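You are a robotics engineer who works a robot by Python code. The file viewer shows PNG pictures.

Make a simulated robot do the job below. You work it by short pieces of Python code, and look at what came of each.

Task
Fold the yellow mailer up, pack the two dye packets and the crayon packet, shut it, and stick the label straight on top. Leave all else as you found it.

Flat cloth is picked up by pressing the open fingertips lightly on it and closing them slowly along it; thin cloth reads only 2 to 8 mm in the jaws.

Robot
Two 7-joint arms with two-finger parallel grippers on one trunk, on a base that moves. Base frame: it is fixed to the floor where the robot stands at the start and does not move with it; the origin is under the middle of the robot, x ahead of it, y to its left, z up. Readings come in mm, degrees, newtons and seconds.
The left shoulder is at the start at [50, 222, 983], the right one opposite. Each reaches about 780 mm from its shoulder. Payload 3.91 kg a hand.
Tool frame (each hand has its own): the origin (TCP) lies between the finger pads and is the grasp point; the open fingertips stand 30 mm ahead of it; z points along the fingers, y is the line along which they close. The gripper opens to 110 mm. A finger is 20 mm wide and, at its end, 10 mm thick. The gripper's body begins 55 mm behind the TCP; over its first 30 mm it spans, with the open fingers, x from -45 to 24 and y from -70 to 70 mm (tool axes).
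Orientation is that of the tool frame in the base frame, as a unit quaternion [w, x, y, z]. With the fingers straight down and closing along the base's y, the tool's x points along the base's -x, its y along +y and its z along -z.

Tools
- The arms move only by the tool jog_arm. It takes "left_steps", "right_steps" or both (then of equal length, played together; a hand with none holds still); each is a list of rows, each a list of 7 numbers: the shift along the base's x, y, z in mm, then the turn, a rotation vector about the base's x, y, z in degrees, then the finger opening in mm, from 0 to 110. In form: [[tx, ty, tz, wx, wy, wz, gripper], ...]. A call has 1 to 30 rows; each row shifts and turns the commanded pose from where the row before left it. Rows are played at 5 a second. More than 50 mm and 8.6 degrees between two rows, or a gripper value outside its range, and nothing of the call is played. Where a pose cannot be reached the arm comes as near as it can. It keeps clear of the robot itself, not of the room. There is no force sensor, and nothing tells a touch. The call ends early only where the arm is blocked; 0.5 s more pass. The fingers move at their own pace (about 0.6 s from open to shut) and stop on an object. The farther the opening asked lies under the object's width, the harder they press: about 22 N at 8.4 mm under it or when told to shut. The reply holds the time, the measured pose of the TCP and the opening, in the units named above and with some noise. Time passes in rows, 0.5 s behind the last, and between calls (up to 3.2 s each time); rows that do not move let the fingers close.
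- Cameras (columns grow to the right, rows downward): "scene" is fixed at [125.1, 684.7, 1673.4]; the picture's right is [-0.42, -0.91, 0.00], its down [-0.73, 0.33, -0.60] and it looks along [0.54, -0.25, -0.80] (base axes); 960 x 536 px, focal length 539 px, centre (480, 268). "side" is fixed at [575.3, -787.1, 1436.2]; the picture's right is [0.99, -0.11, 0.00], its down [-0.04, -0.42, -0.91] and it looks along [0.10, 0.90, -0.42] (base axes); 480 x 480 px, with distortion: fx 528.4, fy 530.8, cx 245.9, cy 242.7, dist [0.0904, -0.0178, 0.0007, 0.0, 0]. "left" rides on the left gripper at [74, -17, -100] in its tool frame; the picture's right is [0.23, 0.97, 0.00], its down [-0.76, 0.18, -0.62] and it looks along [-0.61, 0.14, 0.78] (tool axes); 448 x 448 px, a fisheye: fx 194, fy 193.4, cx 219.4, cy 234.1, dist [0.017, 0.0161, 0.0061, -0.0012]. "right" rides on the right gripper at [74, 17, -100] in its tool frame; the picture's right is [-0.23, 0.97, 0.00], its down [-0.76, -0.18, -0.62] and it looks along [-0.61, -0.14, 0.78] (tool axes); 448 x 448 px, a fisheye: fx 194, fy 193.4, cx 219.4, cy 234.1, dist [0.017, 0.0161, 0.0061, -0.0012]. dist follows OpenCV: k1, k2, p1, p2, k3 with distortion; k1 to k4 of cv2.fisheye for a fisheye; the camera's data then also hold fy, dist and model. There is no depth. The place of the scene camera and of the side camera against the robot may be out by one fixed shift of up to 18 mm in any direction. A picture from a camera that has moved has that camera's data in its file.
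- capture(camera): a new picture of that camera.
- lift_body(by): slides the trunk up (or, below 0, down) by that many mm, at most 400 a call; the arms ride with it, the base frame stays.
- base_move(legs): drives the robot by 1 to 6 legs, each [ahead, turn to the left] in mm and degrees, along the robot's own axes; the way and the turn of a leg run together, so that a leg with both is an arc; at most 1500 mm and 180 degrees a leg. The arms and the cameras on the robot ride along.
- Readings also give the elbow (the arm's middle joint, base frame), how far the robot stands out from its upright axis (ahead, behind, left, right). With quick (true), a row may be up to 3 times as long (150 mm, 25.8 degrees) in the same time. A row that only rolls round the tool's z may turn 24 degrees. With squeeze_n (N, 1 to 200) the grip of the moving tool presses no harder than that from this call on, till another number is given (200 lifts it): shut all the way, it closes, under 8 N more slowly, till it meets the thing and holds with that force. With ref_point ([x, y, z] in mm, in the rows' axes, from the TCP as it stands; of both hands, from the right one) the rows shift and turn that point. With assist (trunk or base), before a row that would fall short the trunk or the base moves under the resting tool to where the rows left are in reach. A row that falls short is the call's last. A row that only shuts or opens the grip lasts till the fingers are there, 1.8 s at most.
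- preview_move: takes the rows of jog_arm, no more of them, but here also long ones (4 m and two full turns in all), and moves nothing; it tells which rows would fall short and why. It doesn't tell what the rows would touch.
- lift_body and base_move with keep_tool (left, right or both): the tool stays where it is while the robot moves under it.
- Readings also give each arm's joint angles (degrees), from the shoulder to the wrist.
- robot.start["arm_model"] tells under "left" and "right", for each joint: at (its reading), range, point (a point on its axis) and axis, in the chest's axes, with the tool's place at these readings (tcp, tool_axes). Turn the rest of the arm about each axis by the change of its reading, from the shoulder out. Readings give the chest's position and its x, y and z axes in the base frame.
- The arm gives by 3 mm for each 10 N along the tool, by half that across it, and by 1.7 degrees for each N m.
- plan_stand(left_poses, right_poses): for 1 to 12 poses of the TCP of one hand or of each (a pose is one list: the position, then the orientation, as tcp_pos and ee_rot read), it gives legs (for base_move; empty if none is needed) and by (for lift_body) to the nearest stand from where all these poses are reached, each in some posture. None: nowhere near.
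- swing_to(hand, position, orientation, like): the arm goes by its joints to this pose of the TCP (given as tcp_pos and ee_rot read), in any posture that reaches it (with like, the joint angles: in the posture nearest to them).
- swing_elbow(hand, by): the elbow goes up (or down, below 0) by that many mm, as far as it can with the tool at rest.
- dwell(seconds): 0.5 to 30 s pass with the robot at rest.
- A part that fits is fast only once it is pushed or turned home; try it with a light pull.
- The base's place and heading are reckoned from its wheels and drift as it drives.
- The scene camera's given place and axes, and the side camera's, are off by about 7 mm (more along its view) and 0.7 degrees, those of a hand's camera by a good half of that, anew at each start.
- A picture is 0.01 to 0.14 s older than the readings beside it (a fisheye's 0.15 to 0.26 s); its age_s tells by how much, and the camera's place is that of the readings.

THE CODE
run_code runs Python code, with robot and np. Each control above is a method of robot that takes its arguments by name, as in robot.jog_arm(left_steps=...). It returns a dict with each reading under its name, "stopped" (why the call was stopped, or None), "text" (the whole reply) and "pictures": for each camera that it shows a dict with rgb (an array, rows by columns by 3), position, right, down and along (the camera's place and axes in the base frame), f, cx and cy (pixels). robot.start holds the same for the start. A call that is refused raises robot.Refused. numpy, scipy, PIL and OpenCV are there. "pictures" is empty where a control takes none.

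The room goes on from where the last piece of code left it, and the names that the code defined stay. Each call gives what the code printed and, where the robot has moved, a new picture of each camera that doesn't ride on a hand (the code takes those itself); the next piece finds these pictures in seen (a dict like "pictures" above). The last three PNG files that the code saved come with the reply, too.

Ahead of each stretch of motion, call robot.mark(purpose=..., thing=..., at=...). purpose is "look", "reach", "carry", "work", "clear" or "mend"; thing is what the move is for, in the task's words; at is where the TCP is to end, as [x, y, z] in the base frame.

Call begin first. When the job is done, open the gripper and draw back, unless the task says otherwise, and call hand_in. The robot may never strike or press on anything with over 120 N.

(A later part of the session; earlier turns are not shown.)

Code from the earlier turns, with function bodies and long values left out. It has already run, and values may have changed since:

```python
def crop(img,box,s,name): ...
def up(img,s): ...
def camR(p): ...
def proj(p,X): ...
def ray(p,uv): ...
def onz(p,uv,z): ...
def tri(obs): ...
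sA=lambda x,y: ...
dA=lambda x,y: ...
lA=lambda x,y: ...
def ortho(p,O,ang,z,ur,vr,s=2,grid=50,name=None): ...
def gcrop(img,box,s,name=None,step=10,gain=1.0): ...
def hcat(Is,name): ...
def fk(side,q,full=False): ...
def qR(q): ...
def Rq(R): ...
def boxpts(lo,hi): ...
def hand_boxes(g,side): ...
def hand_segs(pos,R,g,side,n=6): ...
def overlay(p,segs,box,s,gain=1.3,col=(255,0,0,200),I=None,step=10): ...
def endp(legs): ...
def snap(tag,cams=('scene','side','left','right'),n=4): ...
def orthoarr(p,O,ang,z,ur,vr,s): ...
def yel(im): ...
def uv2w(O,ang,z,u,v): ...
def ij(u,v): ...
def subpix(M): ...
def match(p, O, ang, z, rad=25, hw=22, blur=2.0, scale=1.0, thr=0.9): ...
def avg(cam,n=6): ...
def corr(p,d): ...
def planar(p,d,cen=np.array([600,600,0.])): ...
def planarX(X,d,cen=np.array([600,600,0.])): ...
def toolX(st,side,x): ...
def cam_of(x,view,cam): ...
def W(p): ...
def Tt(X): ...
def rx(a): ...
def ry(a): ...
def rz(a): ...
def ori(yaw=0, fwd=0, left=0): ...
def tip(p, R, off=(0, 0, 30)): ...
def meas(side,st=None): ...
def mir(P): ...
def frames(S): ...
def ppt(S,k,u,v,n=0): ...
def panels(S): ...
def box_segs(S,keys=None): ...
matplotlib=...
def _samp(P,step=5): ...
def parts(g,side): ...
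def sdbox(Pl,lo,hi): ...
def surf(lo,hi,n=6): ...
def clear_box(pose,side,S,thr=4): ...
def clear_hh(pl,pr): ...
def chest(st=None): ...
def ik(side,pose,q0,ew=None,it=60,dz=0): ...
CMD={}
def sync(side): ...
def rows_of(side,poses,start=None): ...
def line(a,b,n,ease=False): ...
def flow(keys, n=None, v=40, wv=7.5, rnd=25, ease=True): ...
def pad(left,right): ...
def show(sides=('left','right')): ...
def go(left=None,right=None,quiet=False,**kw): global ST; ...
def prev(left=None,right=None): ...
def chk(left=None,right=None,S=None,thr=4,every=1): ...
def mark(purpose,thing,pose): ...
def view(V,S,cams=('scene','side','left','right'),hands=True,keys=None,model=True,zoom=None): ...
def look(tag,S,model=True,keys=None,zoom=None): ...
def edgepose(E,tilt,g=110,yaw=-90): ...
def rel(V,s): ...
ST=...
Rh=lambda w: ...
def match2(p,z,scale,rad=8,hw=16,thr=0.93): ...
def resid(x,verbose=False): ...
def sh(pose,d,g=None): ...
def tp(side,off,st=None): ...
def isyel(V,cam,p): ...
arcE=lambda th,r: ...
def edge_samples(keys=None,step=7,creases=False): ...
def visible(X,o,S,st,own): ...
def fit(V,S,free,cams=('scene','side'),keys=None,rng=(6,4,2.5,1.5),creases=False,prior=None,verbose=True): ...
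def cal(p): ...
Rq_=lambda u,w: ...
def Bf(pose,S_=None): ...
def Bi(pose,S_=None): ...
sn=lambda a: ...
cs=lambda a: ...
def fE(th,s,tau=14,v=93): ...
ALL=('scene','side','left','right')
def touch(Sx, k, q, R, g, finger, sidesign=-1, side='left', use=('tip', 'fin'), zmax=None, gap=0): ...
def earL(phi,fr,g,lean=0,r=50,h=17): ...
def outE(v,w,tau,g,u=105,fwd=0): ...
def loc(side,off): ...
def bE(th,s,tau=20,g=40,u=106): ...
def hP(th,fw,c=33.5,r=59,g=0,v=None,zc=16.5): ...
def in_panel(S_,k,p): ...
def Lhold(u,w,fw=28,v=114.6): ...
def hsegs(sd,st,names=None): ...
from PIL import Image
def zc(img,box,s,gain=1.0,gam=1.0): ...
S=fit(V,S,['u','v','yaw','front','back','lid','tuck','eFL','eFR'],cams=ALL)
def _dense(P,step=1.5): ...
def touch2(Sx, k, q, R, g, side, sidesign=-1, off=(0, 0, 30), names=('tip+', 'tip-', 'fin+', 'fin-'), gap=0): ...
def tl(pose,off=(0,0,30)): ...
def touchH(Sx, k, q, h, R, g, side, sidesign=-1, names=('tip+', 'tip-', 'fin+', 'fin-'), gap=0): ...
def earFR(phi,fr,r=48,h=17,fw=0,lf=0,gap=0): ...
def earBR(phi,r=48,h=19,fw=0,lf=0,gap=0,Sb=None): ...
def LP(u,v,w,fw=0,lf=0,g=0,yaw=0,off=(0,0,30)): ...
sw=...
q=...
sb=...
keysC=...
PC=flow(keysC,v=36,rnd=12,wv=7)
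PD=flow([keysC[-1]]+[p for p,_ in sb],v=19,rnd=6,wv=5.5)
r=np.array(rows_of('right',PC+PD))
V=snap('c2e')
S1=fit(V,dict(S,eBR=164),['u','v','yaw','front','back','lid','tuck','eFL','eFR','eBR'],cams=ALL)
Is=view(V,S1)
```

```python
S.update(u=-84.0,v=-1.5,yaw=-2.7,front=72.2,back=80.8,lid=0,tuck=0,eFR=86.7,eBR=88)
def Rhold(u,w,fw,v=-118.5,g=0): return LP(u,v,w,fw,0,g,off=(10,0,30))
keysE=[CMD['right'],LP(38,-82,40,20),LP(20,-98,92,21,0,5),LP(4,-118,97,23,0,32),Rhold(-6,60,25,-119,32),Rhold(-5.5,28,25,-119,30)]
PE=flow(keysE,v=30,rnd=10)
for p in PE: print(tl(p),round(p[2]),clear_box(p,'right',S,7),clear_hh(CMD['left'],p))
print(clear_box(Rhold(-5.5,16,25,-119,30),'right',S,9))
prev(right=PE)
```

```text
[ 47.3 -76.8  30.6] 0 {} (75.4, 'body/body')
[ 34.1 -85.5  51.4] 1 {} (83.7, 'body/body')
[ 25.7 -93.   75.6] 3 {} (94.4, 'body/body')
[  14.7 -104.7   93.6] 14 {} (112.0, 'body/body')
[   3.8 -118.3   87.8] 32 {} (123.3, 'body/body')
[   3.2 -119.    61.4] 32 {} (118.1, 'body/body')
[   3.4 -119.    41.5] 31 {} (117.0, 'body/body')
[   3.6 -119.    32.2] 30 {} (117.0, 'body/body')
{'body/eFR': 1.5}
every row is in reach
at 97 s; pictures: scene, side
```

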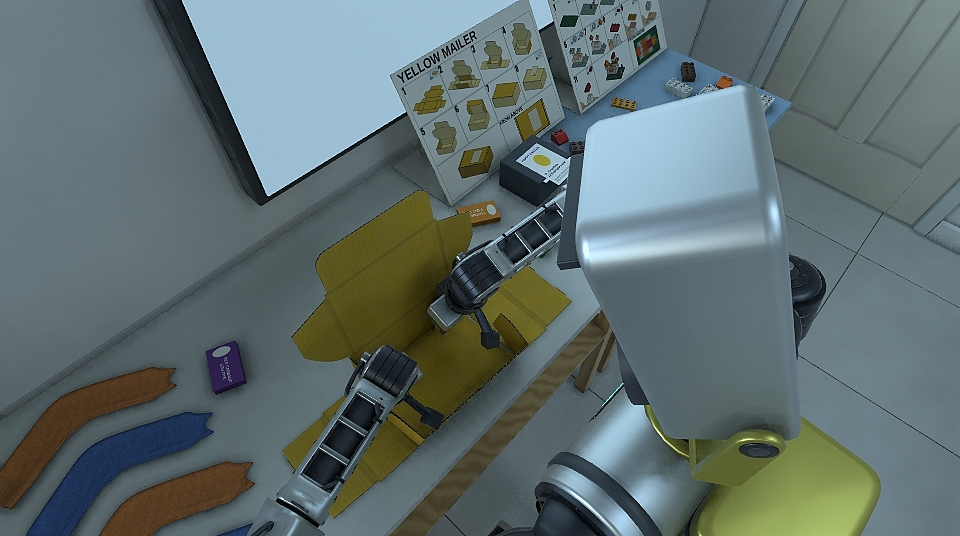

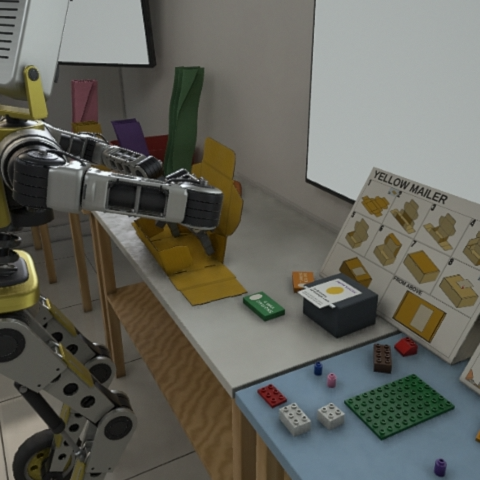

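```python
mark('reach','both right ears of the mailer',PE[-1])
go(right=PE)
V=snap('c2f',n=6)
S1=fit(V,S,['u','v','yaw','front','back','lid','tuck','eFL','eFR','eBR'],cams=ALL)
Is=view(V,S1,zoom={'side':((140,200,240,290),9),'left':((0,120,120,320),5)}); Is[1].save('a.png'); Is[2].save('b.png'); Is[3].save('c.png')
```

```text
["right joints allow a turn about the tool's z of: [140.0, -300.0]"]
t 99.2 chest [-483.  -17.  336.]
left tcp [-64.7 112.5  35.7] err [0.3 0.3 8.6] rot err [-0.1 -0.4 -0.2] g 2.3 q [59, 44, -79, 118, 49, -85, 73] elb [-218.  389.  219.]
right tcp [-100.3 -121.2   59.8] err [-1.6 -1.3  0.4] rot err [-0.  -0.2  0.2] g 30.3 q [77, 34, -99, 125, 46, -85, 95] elb [-199. -403.  271.]
{'u': -83.2, 'v': -1.5, 'yaw': -2.6, 'front': 70.7, 'back': 81.6, 'lid': -0.5, 'tuck': -0.7, 'eFL': 81.8, 'eFR': 86.4, 'eBR': 87.4} n [('scene', 179), ('side', 179), ('left', 39), ('right', 91)] med 0.3
at 99 s; pictures: scene, side, a.png, b.png, c.png
```

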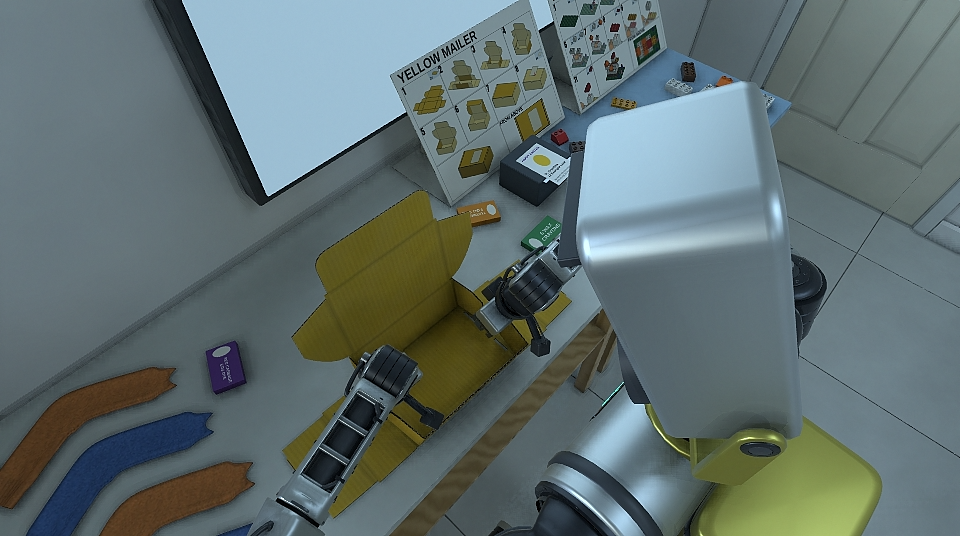

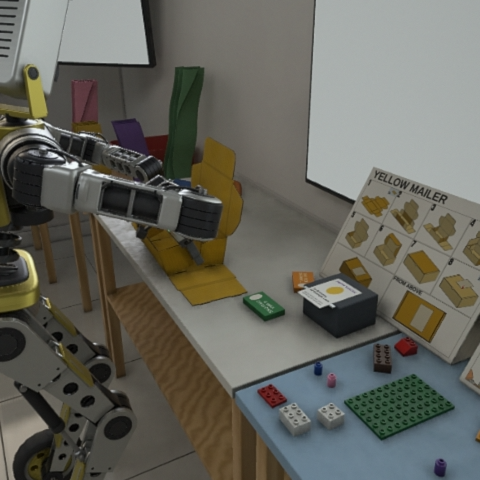

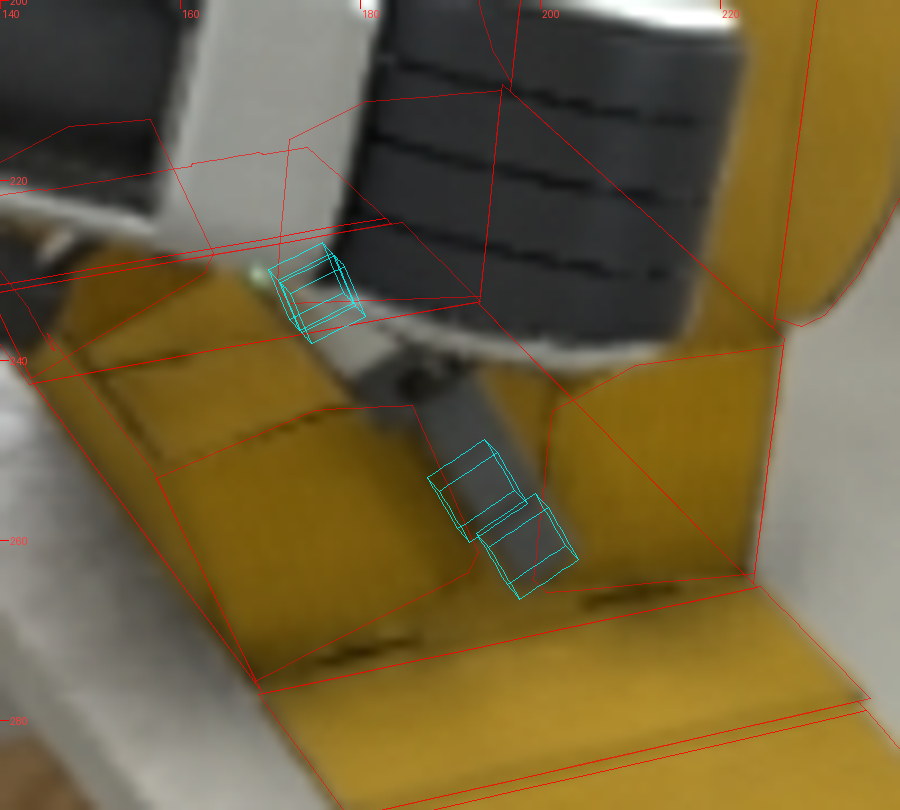

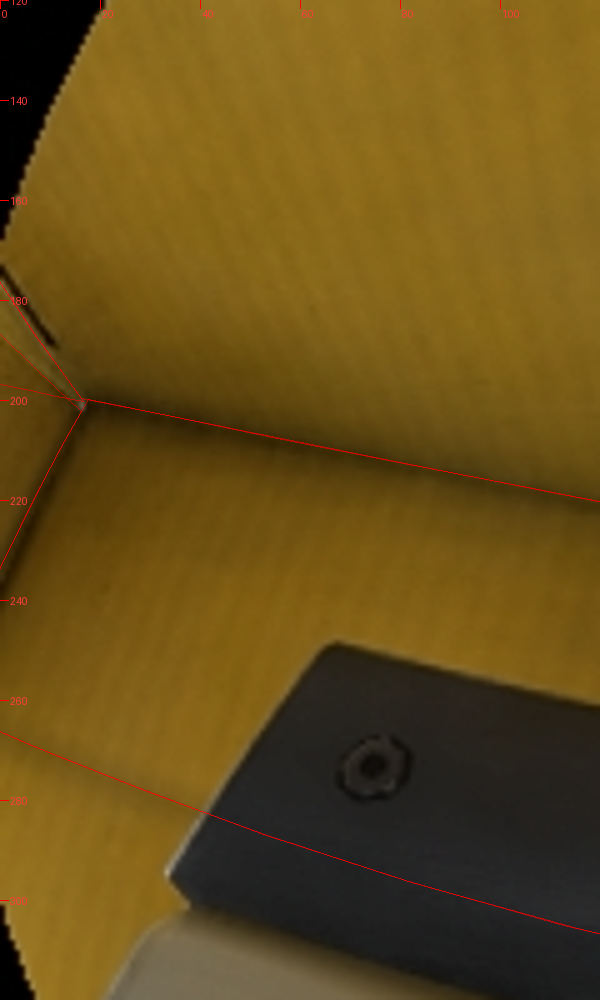

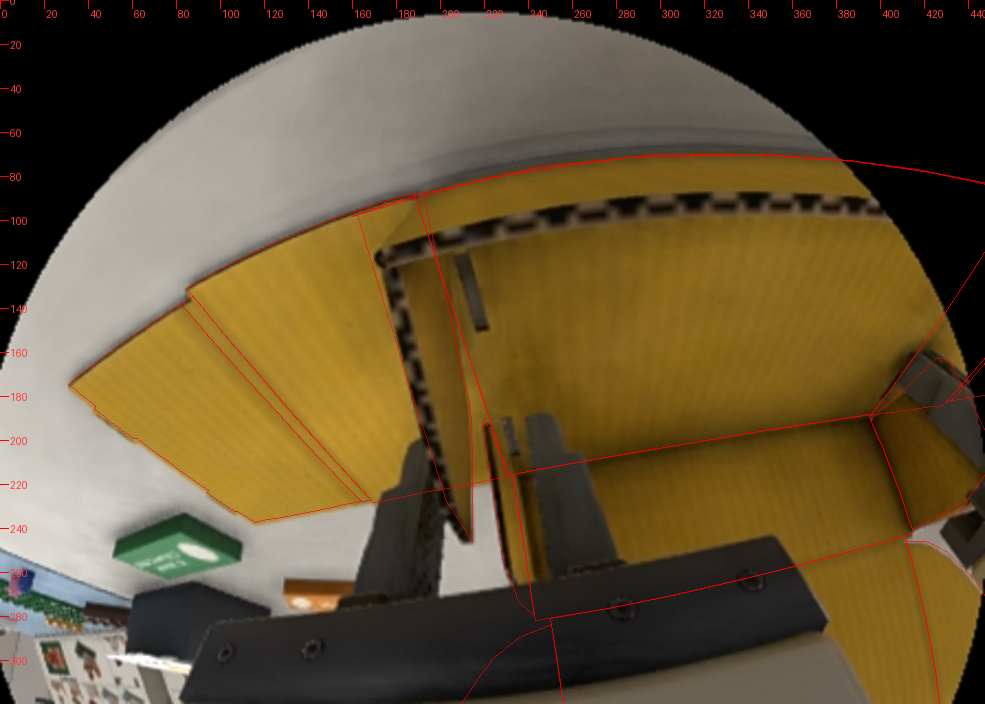

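```python
for f0 in (73,75,77):
    Sx=fit(V,dict(S1,front=f0),['front','eFR','eFL'],cams=('right',),keys=['front','eFR'],rng=(3,2,1.5))
    Sx=fit(V,dict(S1,front=f0),['front','eFR','eFL'],cams=('scene','side'),keys=['front','eFR','eFL'],rng=(3,2,1.5))
    Sx=fit(V,dict(S1,front=f0),['front','eFL'],cams=('left',),keys=['front','eFL'],rng=(3,2,1.5))
Sx=fit(V,dict(S1,front=75),['u','v','yaw','front','back','lid','tuck','eFL','eFR','eBR'],cams=ALL,rng=(3,2,1.5))
Is=view(V,Sx,zoom={'side':((140,200,240,290),9),'right':((140,70,320,300),5)}); Is[1].save('a.png'); Is[2].save('b.png'); Is[3].save('c.png')
```

```text
{'front': 73.9, 'eFR': 86.0, 'eFL': 81.8} n [('right', 27)] med 0.27
{'front': 74.4, 'eFR': 86.9, 'eFL': 79.0} n [('scene', 30), ('side', 15)] med 0.24
{'front': 72.1, 'eFL': 81.4} n [('left', 22)] med 0.23
{'front': 75.8, 'eFR': 85.8, 'eFL': 81.8} n [('right', 26)] med 0.29
{'front': 74.3, 'eFR': 86.8, 'eFL': 78.9} n [('scene', 30), ('side', 15)] med 0.25
{'front': 72.3, 'eFL': 81.3} n [('left', 20)] med 0.13
{'front': 75.8, 'eFR': 85.8, 'eFL': 81.8} n [('right', 27)] med 0.3
{'front': 74.4, 'eFR': 86.8, 'eFL': 79.0} n [('scene', 30), ('side', 15)] med 0.24
{'front': 84.2, 'eFL': 79.0} n [('left', 14)] med 0.26
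{'u': -83.1, 'v': -1.4, 'yaw': -2.6, 'front': 74.0, 'back': 81.5, 'lid': -0.2, 'tuck': -1.1, 'eFL': 81.0, 'eFR': 86.0, 'eBR': 87.3} n [('scene', 172), ('side', 178), ('left', 39), ('right', 92)] med 0.29
at 99 s; pictures: a.png, b.png, c.png
```

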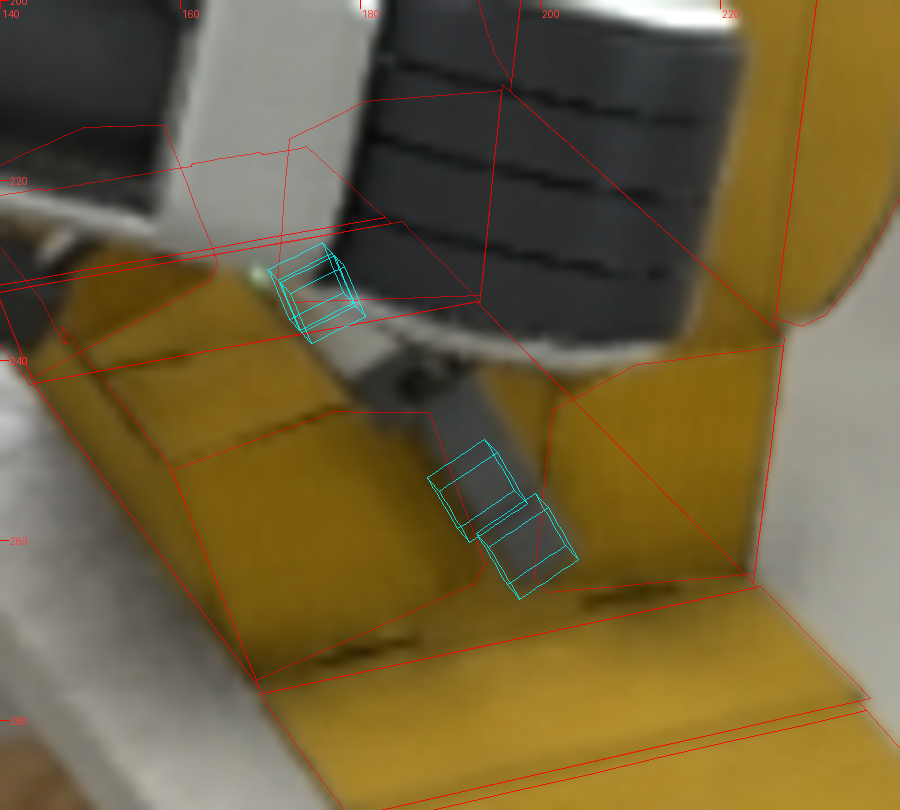

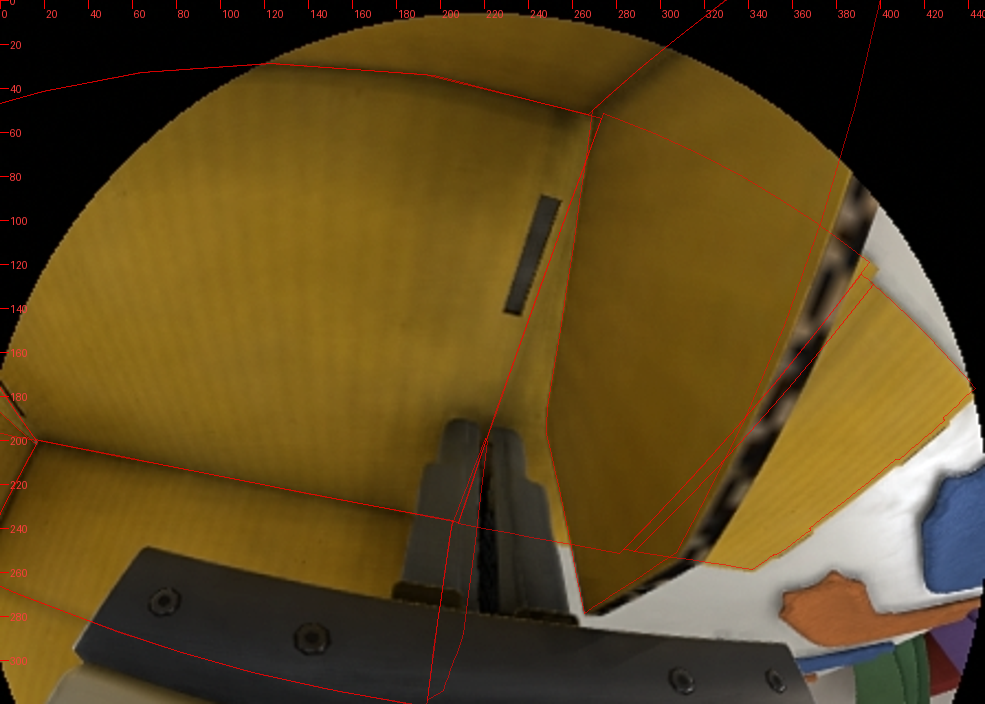

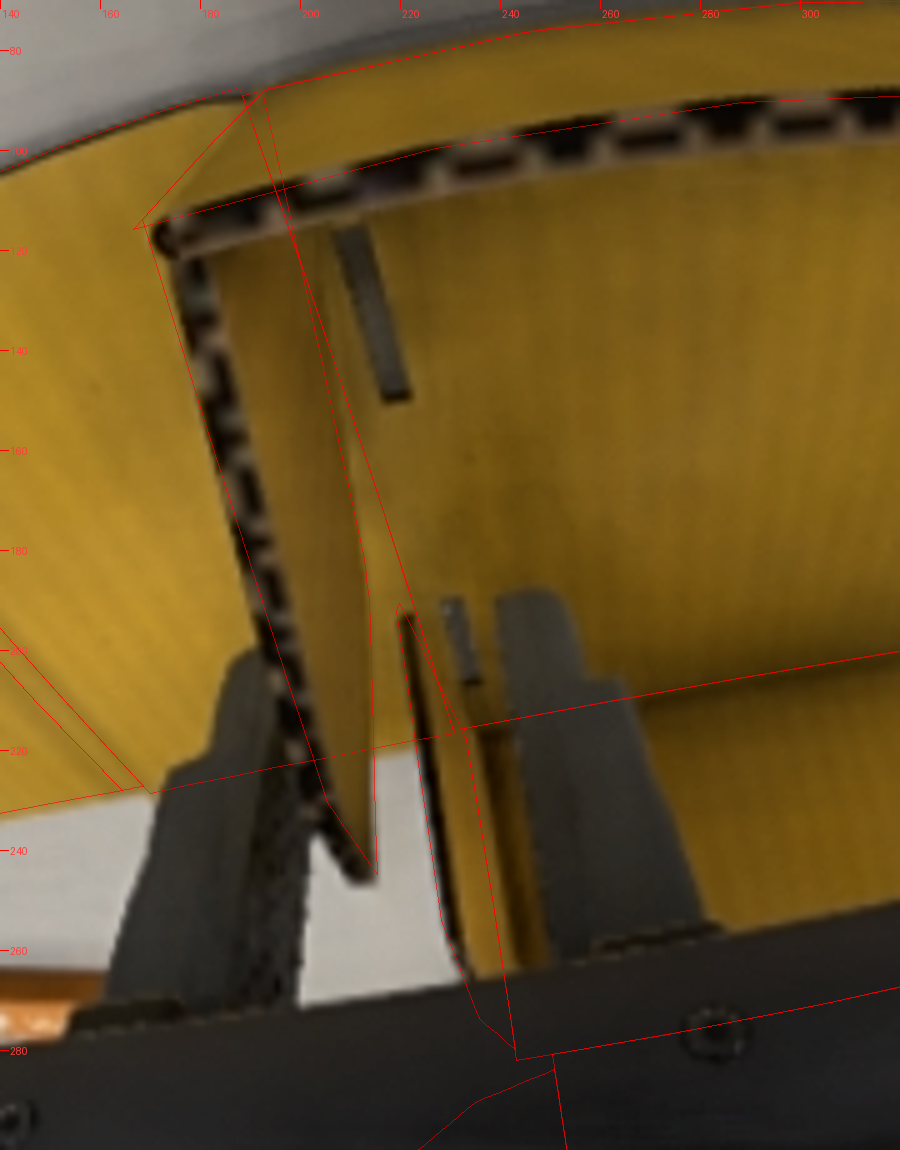

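```python
S.update(u=-83.4,v=-1.5,yaw=-2.6,front=74,back=81.3,lid=0,tuck=0,eFL=81.5,eFR=86,eBR=87.3)
def rot_about(pose,pt,Rl):
    # turn a pose about a box-local point by the box-local rotation Rl
    p,R,g=Bi(pose); pt=np.array(pt,float); return Bf((pt+Rl@(p-pt),Rl@R,g))
pin=Rhold(-5,18.5,24.5,-116.6,0)
st1=[rot_about(pin,(-76.3,0,1.35),ry(a)) for a in (2.5,5.8,8.4)]
fin_=rot_about(pin,(-76.3,0,1.35),ry(12.2))
print(tl(pin,(10,0,30)),tl(st1[-1],(10,0,30)),tl(fin_,(10,0,30)),tl(fin_,(-10,0,30)))
print(clear_box(pin,'right',S,6))
mark('work','pinch both right ears and stand the walls up',st1[-1])
P=line(CMD['right'],(pin[0],pin[1],12),2)+[pin]
go(right=P+st1,squeeze_n=13)
print(loc('right',(10,0,30)),loc('left',(10,0,30)))
V=snap('c2g',n=6)
S1=fit(V,dict(S,front=82,eFR=89,eBR=89),['u','v','yaw','front','back','lid','tuck','eFL','eFR','eBR'],cams=ALL,rng=(4,2.5,1.5))
Is=view(V,S1,zoom={'side':((140,200,240,290),9),'right':((140,70,320,300),5)}); Is[1].save('a.png'); Is[0].save('b.png'); Is[3].save('c.png')
```

```text
[  -5.  -116.6   18.5] [  -3.3 -116.6    7.9] [  -3.  -116.6    3. ] [  16.6 -116.6    7.3]
{'tip+/eBR': 1.7, 'tip-/eBR': -3.4, 'fin+/eBR': 3.9, 'fin-/eBR': 3.1, 'tip+/eFR': 3.5, 'tip-/eFR': -2.2, 'fin+/eFR': 2.8, 'fin-/eFR': -5.0, 'body/eFR': 5.4}
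["right joints allow a turn about the tool's z of: [130.0, -280.0]"]
t 101.5 chest [-484.  -17.  334.]
left tcp [-64.7 112.5  35.6] err [0.3 0.2 8.5] rot err [-0.2 -0.3 -0.1] g 2.3 q [59, 44, -79, 118, 49, -85, 73] elb [-213.  388.  218.]
right tcp [ -93.7 -117.5   46. ] err [-3.   0.4  6.5] rot err [-0.  -0.4  0. ] g 3.0 q [77, 33, -98, 117, 57, -81, 89] elb [-194. -396.  270.]
[  -6.1 -116.3   14.4] [ 13.2 114.6   4. ]
{'u': -83.1, 'v': -1.9, 'yaw': -2.3, 'front': 80.1, 'back': 81.7, 'lid': -0.8, 'tuck': -0.0, 'eFL': 80.9, 'eFR': 94.6, 'eBR': 89.0} n [('scene', 173), ('side', 183), ('left', 43), ('right', 69)] med 0.3
at 101 s; pictures: scene, side, a.png, b.png, c.png
```

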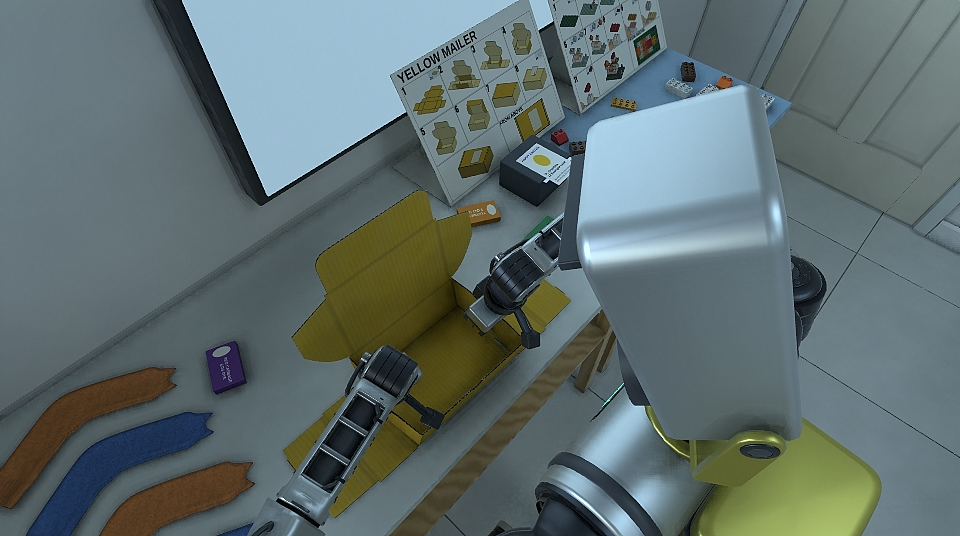

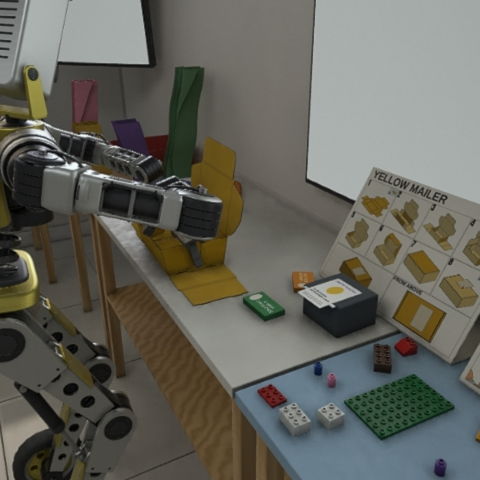

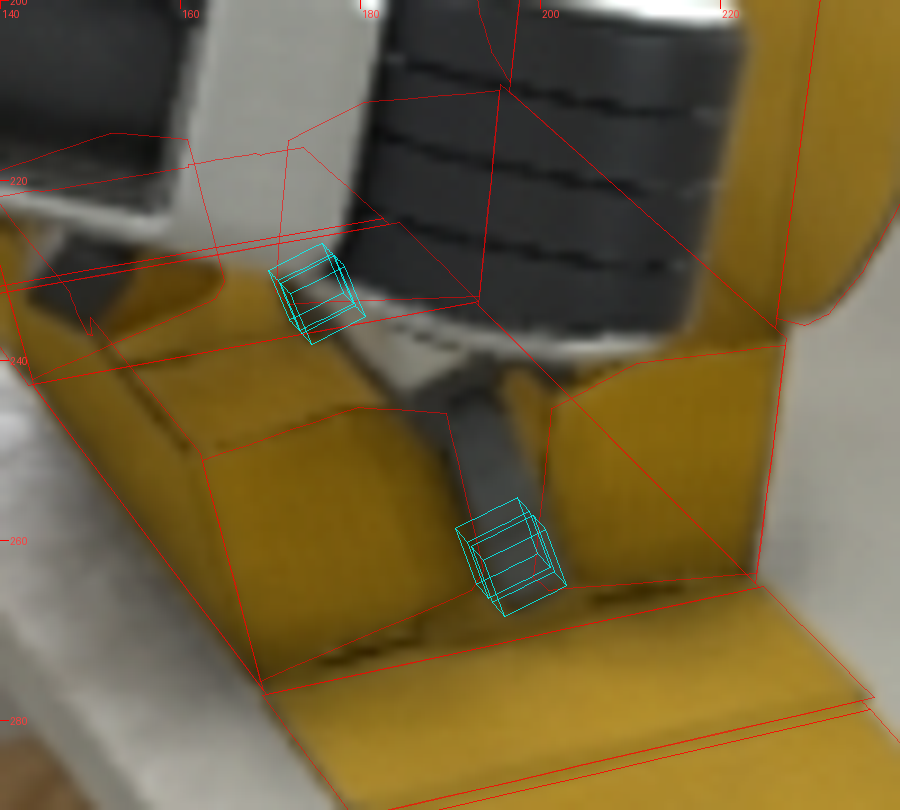

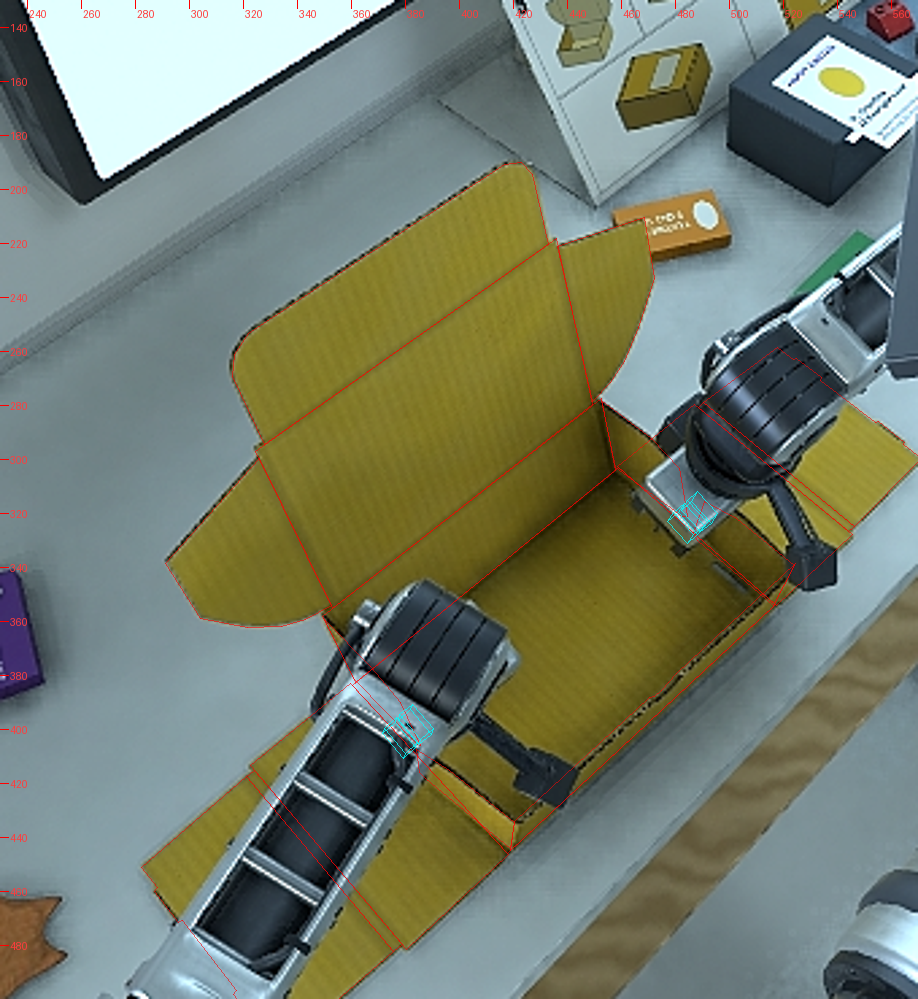

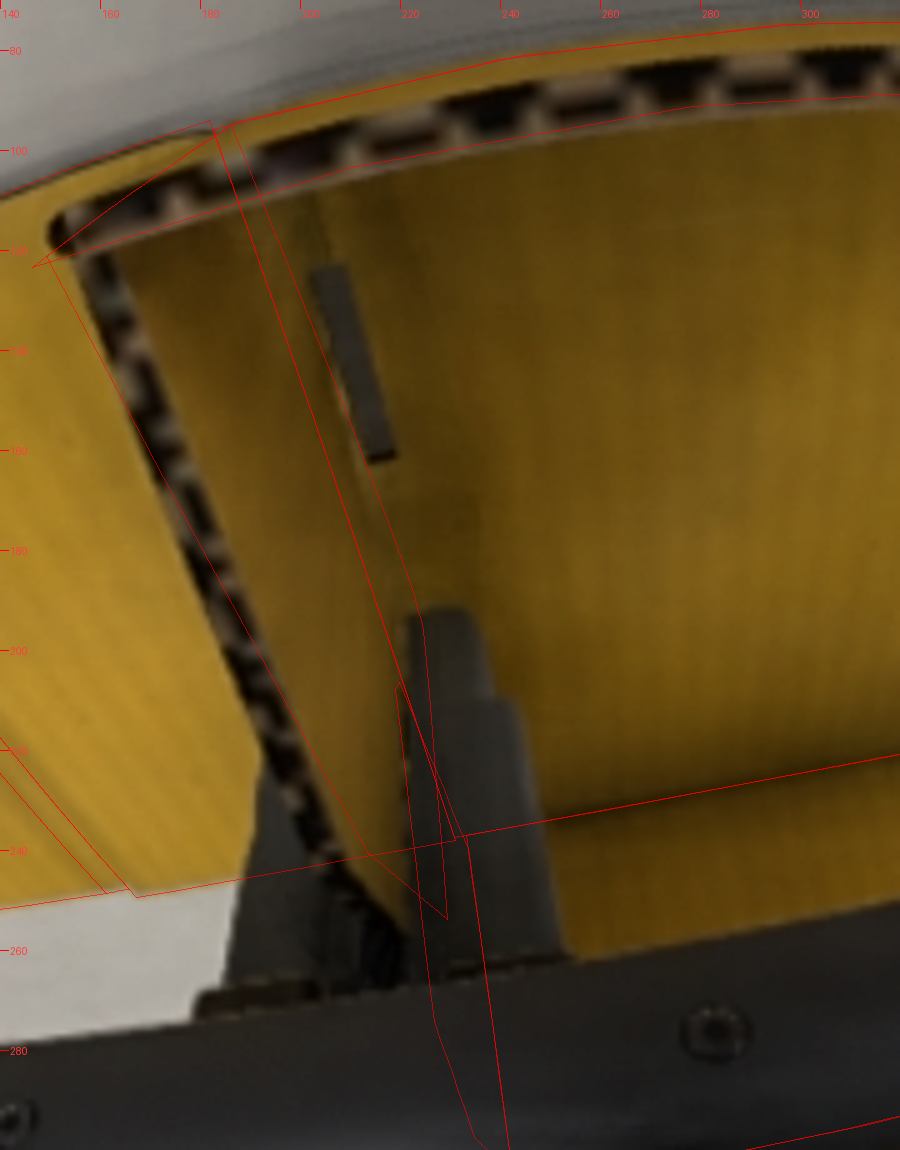

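```python
f1=Rhold(-2.5,3,12,-116.6,0)
mark('work','pinch both right ears and stand the walls up',f1)
go(right=line(CMD['right'],f1,3),squeeze_n=8)
print(loc('right',(10,0,30)),loc('left',(10,0,30)))
V=snap('c2h',n=6)
S1=fit(V,dict(S,front=84,eFR=89.5,eBR=89.5),['u','v','yaw','front','back','lid','tuck','eFL'],cams=ALL,rng=(4,2.5,1.5))
Is=view(V,S1,zoom={'side':((140,200,240,290),9),'right':((140,70,320,300),5)}); Is[1].save('a.png'); Is[2].save('b.png'); Is[3].save('c.png')
```

```text
["right joints allow a turn about the tool's z of: [120.0, -270.0]"]
t 102.5 chest [-484.  -17.  334.]
left tcp [-64.6 112.4  35.6] err [0.4 0.2 8.5] rot err [-0.1 -0.4 -0.2] g 2.3 q [60, 44, -79, 118, 49, -85, 73] elb [-213.  388.  218.]
right tcp [ -90.  -118.7   38.2] err [-2.3 -0.7  3.8] rot err [ 0.1 -0.   0.1] g 3.2 q [76, 32, -97, 113, 62, -80, 85] elb [-195. -393.  267.]
[  -4.8 -117.3    6.8] [ 13.3 114.6   4. ]
{'u': -83.3, 'v': -2.1, 'yaw': -2.3, 'front': 81.5, 'back': 81.3, 'lid': -0.5, 'tuck': 0.3, 'eFL': 81.5} n [('scene', 170), ('side', 175), ('left', 51), ('right', 64)] med 0.26
at 102 s; pictures: scene, side, a.png, b.png, c.png
```

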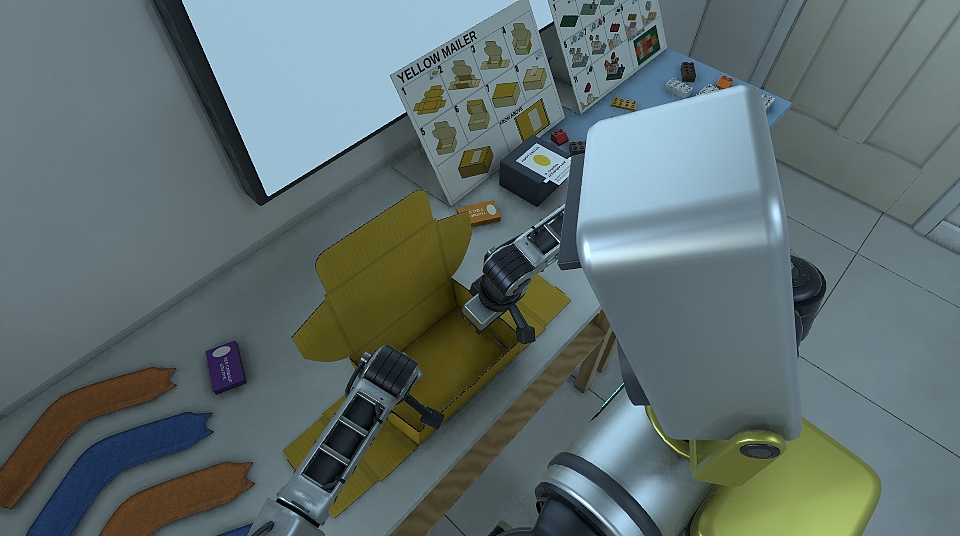

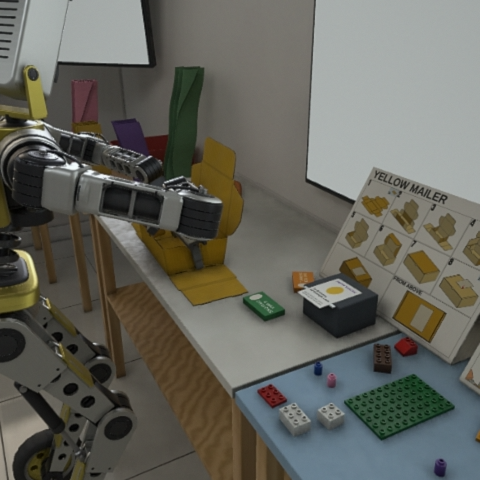

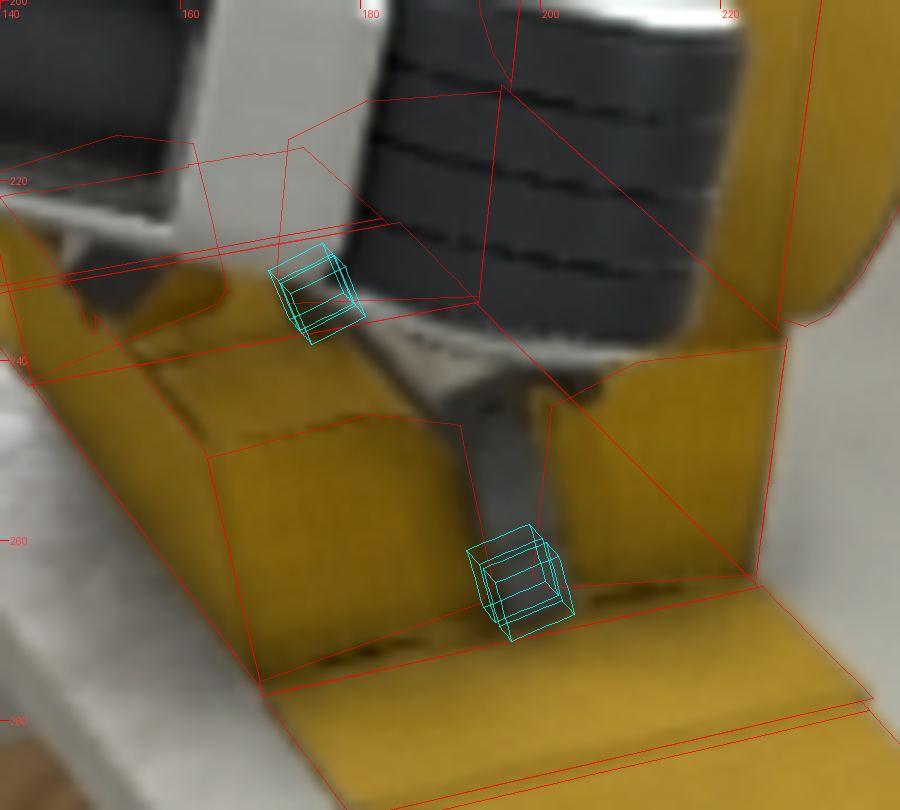

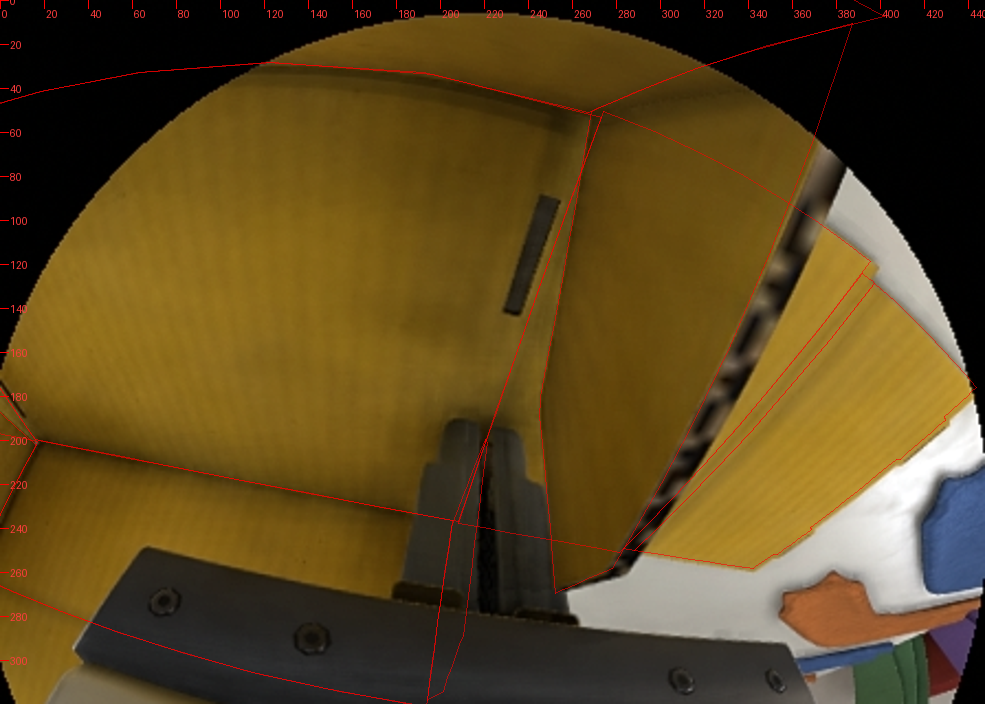

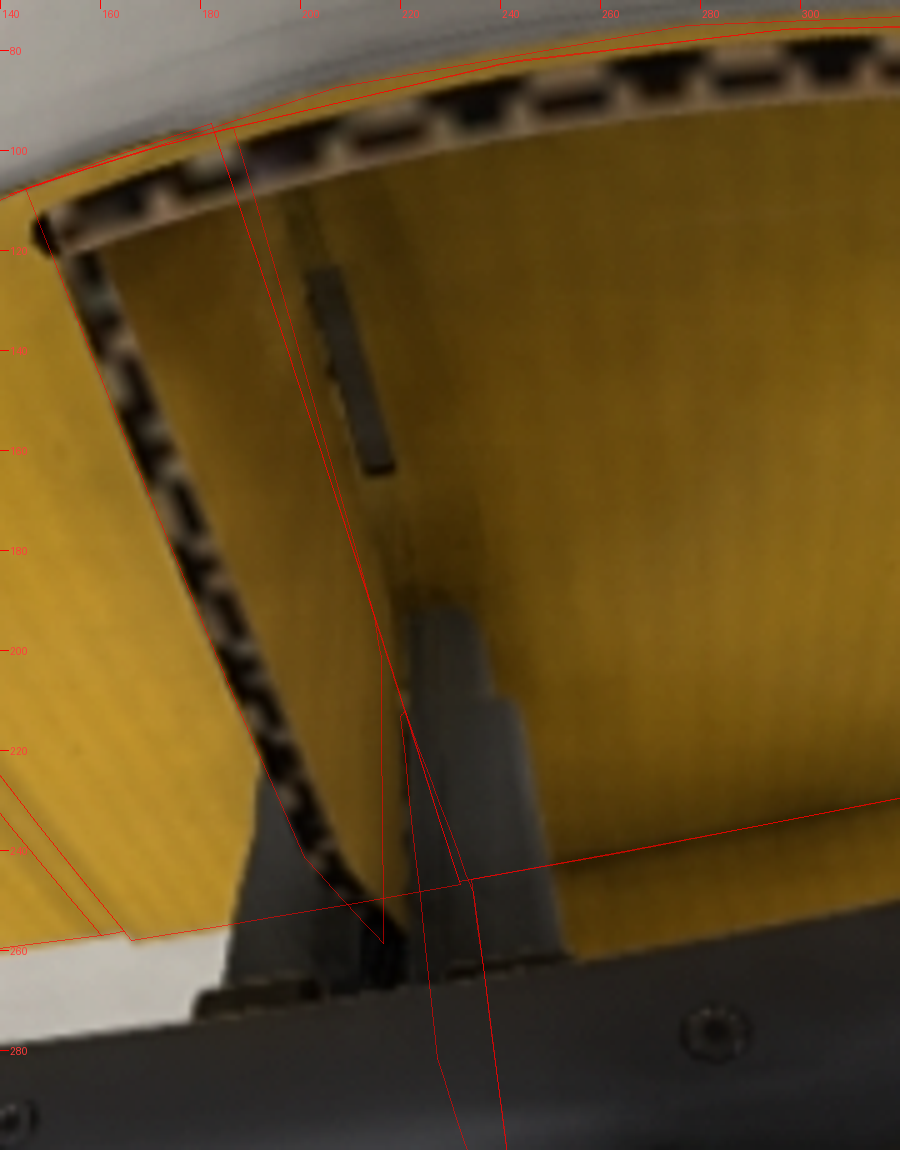

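```python
from scipy.optimize import minimize
import matplotlib
matplotlib.use('Agg')
import matplotlib.pyplot as plt
LSEG=(78,6,76.8)
sseg=[np.linspace(0,78,53),np.linspace(0,6,5),np.linspace(0,76.8,52)]
def chain(x):
    th=np.cumsum(x); o=np.array([118.5,1.35]); P=[]
    for i in range(3):
        d=np.array([np.cos(th[i]),np.sin(th[i])]); P.append(o+sseg[i][:,None]*d); o=o+LSEG[i]*d
    return np.vstack(P)
def hand2(h):
    # h=(v,w of the middle between the fingertips, tau, g); returns origin, axes (y outward, z along fingers), boxes
    t=np.radians(h[2]); z=np.array([-np.sin(t),-np.cos(t)]); y=np.array([np.cos(t),-np.sin(t)]); g=h[3]/2
    return np.array(h[:2]),np.array([y,z]),[((g,-20),(g+10,0)),((g,-85),(g+16,-20)),((-g-10,-20),(-g,0)),((-g-16,-85),(-g,-20)),((-60,-132),(60,-85))]
def sd2(Pl,lo,hi):
    lo=np.array(lo);hi=np.array(hi); q=np.abs(Pl-(lo+hi)/2)-(hi-lo)/2
    return np.linalg.norm(np.maximum(q,0),axis=1)+np.minimum(q.max(1),0)
def simside(path,x0=(0,0,0),mu=1.0,k=250.,thp0=None,KC=30.):
    x=np.radians(np.array(x0,float)); thp=x.copy() if thp0 is None else np.radians(thp0); Hh=0.667*k; My=np.radians(16.7)*k; out=[]; fr=[]
    def creaseE(x,thp):
        tr=k*(x-thp)-Hh*thp; dp=np.sign(tr)*np.maximum(np.abs(tr)-My,0)/(k+Hh); p=thp+dp
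        return (0.5*k*(x-p)**2+0.5*Hh*p**2+My*np.abs(dp)).sum(),p
    for h in path:
        o,Ax,B=hand2(h)
        def E(xd):
            xx=np.radians(xd); P=chain(xx); e,_=creaseE(xx,thp); Pl=(P-o)@Ax.T
            for lo,hi in B:
                d=sd2(Pl,lo,hi)-1.35
                for sl in (slice(0,55),slice(55,None)): e+=0.5*KC*min(d[sl].min(),0)**2
            e+=0.5*KC*(min(P[52,1]-1.35,0)**2+min(P[-1,1]-1.35,0)**2+min(xx[0]*78,0)**2+max((xx[0]-np.pi/2)*78,0)**2)
            for i,pl0,t,N in fr: e+=mu*N*np.sqrt(((Pl[i]-pl0)@t)**2+0.03**2)
            return e
        for rep in range(2):
            r=minimize(E,np.degrees(x),method='Nelder-Mead',options=dict(xatol=0.01,fatol=1e-3,initial_simplex=np.degrees(x)+np.vstack([np.zeros(3),np.eye(3)*0.7])))
            x=np.radians(r.x)
        _,thp=creaseE(x,thp); P=chain(x); Pl=(P-o)@Ax.T; fr=[]; Ns=[]
        for bi,(lo,hi) in enumerate(B):
            d=sd2(Pl,lo,hi)-1.35
            for s0,s1 in ((0,55),(55,len(d))):
                i=s0+d[s0:s1].argmin()
                if d[i]<0:
                    if i in (len(d)-1,52,57): n=np.array([sd2(Pl[i:i+1]+e_,lo,hi)[0]-d[i]-1.35 for e_ in np.eye(2)*0.01]); t=np.array([-n[1],n[0]])
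                    else: t=Pl[min(i+1,len(d)-1)]-Pl[max(i-1,0)]
                    t/=np.linalg.norm(t)+1e-9; fr.append((i,Pl[i].copy(),t,-d[i]*KC)); Ns.append((bi,i,round(-d[i]*KC,1)))
        out.append((h,np.degrees(x),Ns,np.degrees(thp)))
    return out
def dens(keys,step=1.5):
    out=[np.array(keys[0],float)]
    for a,b in zip(keys[:-1],keys[1:]):
        a=np.array(a,float);b=np.array(b,float); n=int(max(np.linalg.norm(b[:2]-a[:2]),abs(b[2]-a[2])*1.5,abs(b[3]-a[3])/2)/step)+1
        out+=list(np.linspace(a,b,n+1)[1:])
    return out
def inner(v,w,tau,g,e=5):
    # hand state from the middle of the inner fingertip's end
    t=np.radians(tau); y=np.array([np.cos(t),-np.sin(t)]); c=np.array([v,w])+y*(g/2+e); return (c[0],c[1],tau,g)
def plotside(out,idx,name):
    fig,axs=plt.subplots(3,4,figsize=(16,10)); 
    for ax,i in zip(axs.flat,idx):
        h,x,Ns,_=out[i]; P=chain(np.radians(x)); ax.plot(*P.T,'y',lw=3); o,Ax,B=hand2(h)
        for lo,hi in B:
            c=np.array([lo,(hi[0],lo[1]),hi,(lo[0],hi[1]),lo])@Ax+o; ax.plot(*c.T,'k')
        ax.plot([115.8,115.8],[5,78],'r'); ax.plot([0,330],[0,0],'gray'); ax.set_aspect('equal'); ax.set_xlim(20,330); ax.set_ylim(-5,210); ax.set_title(f'{i} {x.round(0)} {Ns}',fontsize=9)
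    plt.tight_layout(); plt.savefig(name,dpi=80); plt.close()
import time
keys=[inner(292,14,20,0),inner(255,16,20,0),inner(215,45,20,0),inner(170,85,24,10),inner(120,108,30,30),inner(88,108,34,52),inner(76,92,34,56),inner(74,72,28,54),inner(80,52,16,42),inner(92,32,6,24),inner(104,18,0,10)]
t0=time.time(); out=simside(dens(keys,2),x0=(9,7,7)); print(time.time()-t0,len(out))
plotside(out,np.linspace(10,len(out)-1,12).astype(int),'a.png')
```

```text
Traceback (most recent call last):
  File "code72", line 2, in <module>
    import matplotlib
ModuleNotFoundError: No module named 'matplotlib'
at 102 s; pictures: none, as the robot has not moved
```

```python
from scipy.optimize import minimize
from PIL import ImageDraw
LSEG=(78,6,76.8)
sseg=[np.linspace(0,78,53),np.linspace(0,6,5),np.linspace(0,76.8,52)]
def chain(x):
    th=np.cumsum(x); o=np.array([118.5,1.35]); P=[]
    for i in range(3):
        d=np.array([np.cos(th[i]),np.sin(th[i])]); P.append(o+sseg[i][:,None]*d); o=o+LSEG[i]*d
    return np.vstack(P)
def hand2(h):
    t=np.radians(h[2]); z=np.array([-np.sin(t),-np.cos(t)]); y=np.array([np.cos(t),-np.sin(t)]); g=h[3]/2
    return np.array(h[:2]),np.array([y,z]),[((g,-20),(g+10,0)),((g,-85),(g+16,-20)),((-g-10,-20),(-g,0)),((-g-16,-85),(-g,-20)),((-60,-132),(60,-85))]
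def sd2(Pl,lo,hi):
    lo=np.array(lo);hi=np.array(hi); q=np.abs(Pl-(lo+hi)/2)-(hi-lo)/2
    return np.sqrt((np.maximum(q,0)**2).sum(1))+np.minimum(q.max(1),0)
def simside(path,x0=(0,0,0),mu=1.0,k=250.,thp0=None,KC=30.):
    x=np.radians(np.array(x0,float)); thp=x.copy() if thp0 is None else np.radians(thp0); Hh=0.667*k; My=np.radians(16.7)*k; out=[]; fr=[]
    def creaseE(x,thp):
        tr=k*(x-thp)-Hh*thp; dp=np.sign(tr)*np.maximum(np.abs(tr)-My,0)/(k+Hh); p=thp+dp
        return (0.5*k*(x-p)**2+0.5*Hh*p**2+My*np.abs(dp)).sum(),p
    for h in path:
        o,Ax,B=hand2(h); Pl0=(chain(x)-o)@Ax.T; Bn=[b for b in B if sd2(Pl0,*b).min()<12]
        def E(xd):
            xx=np.radians(xd); P=chain(xx); e,_=creaseE(xx,thp); Pl=(P-o)@Ax.T
            for lo,hi in Bn:
                d=sd2(Pl,lo,hi)-1.35
                e+=0.5*KC*(min(d[:55].min(),0)**2+min(d[55:].min(),0)**2)
            e+=0.5*KC*(min(P[52,1]-1.35,0)**2+min(P[-1,1]-1.35,0)**2+min(xx[0]*78,0)**2+max((xx[0]-np.pi/2)*78,0)**2)
            for i,pl0,t,N in fr: e+=mu*N*np.sqrt(((Pl[i]-pl0)@t)**2+0.03**2)
            return e
        for rep in range(2):
            r=minimize(E,np.degrees(x),method='Nelder-Mead',options=dict(xatol=0.02,fatol=1e-2,initial_simplex=np.degrees(x)+np.vstack([np.zeros(3),np.eye(3)*0.7])))
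            x=np.radians(r.x)
        _,thp=creaseE(x,thp); P=chain(x); Pl=(P-o)@Ax.T; fr=[]; Ns=[]
        for bi,(lo,hi) in enumerate(B):
            d=sd2(Pl,lo,hi)-1.35
            for s0,s1 in ((0,55),(55,len(d))):
                i=s0+d[s0:s1].argmin()
                if d[i]<0:
                    if i in (len(d)-1,52,57): n=np.array([sd2(Pl[i:i+1]+e_,lo,hi)[0]-d[i]-1.35 for e_ in np.eye(2)*0.01]); t=np.array([-n[1],n[0]])
                    else: t=Pl[min(i+1,len(d)-1)]-Pl[max(i-1,0)]
                    t/=np.linalg.norm(t)+1e-9; fr.append((i,Pl[i].copy(),t,-d[i]*KC)); Ns.append((bi,int(i),round(float(-d[i]*KC),1)))
        out.append((h,np.degrees(x),Ns,np.degrees(thp)))
    return out
def dens(keys,step=1.5):
    out=[np.array(keys[0],float)]
    for a,b in zip(keys[:-1],keys[1:]):
        a=np.array(a,float);b=np.array(b,float); n=int(max(np.linalg.norm(b[:2]-a[:2]),abs(b[2]-a[2])*1.5,abs(b[3]-a[3])/2)/step)+1
        out+=list(np.linspace(a,b,n+1)[1:])
    return out
def inner(v,w,tau,g,e=5):
    t=np.radians(tau); y=np.array([np.cos(t),-np.sin(t)]); c=np.array([v,w])+y*(g/2+e); return (c[0],c[1],tau,g)
def plotside(out,idx,name,s=1.25):
    Wd,Hd=int(310*s),int(215*s); I=Image.new('RGB',(Wd*4,Hd*((len(idx)+3)//4)),'white'); D=ImageDraw.Draw(I)
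    for j,i in enumerate(idx):
        ox,oy=(j%4)*Wd,(j//4)*Hd; f=lambda P:[(ox+(p[0]-20)*s,oy+Hd-(p[1]+5)*s) for p in P]
        h,x,Ns,_=out[i]; D.line(f([(20,0),(320,0)]),fill='gray'); D.line(f([(115.8,5),(115.8,78)]),fill='red',width=2); D.line(f(chain(np.radians(x))),fill=(200,160,0),width=3); o,Ax,B=hand2(h)
        for lo,hi in B: D.line(f(np.array([lo,(hi[0],lo[1]),hi,(lo[0],hi[1]),lo])@Ax+o),fill='black')
        D.text((ox+4,oy+4),f'{i} {x.round(0)} {Ns}',fill='blue')
    I.save(name)
import time
keys=[inner(292,14,20,0),inner(255,16,20,0),inner(215,45,20,0),inner(170,85,24,10),inner(120,108,30,30),inner(88,108,34,52),inner(76,92,34,56),inner(74,72,28,54),inner(80,52,16,42),inner(92,32,6,24),inner(104,18,0,10)]
t0=time.time(); out=simside(dens(keys,2),x0=(9,7,7)); print(time.time()-t0,len(out))
plotside(out,np.linspace(10,len(out)-1,16).astype(int),'a.png')
```

```text
2.1519968509674072 153
at 102 s; pictures: a.png
```

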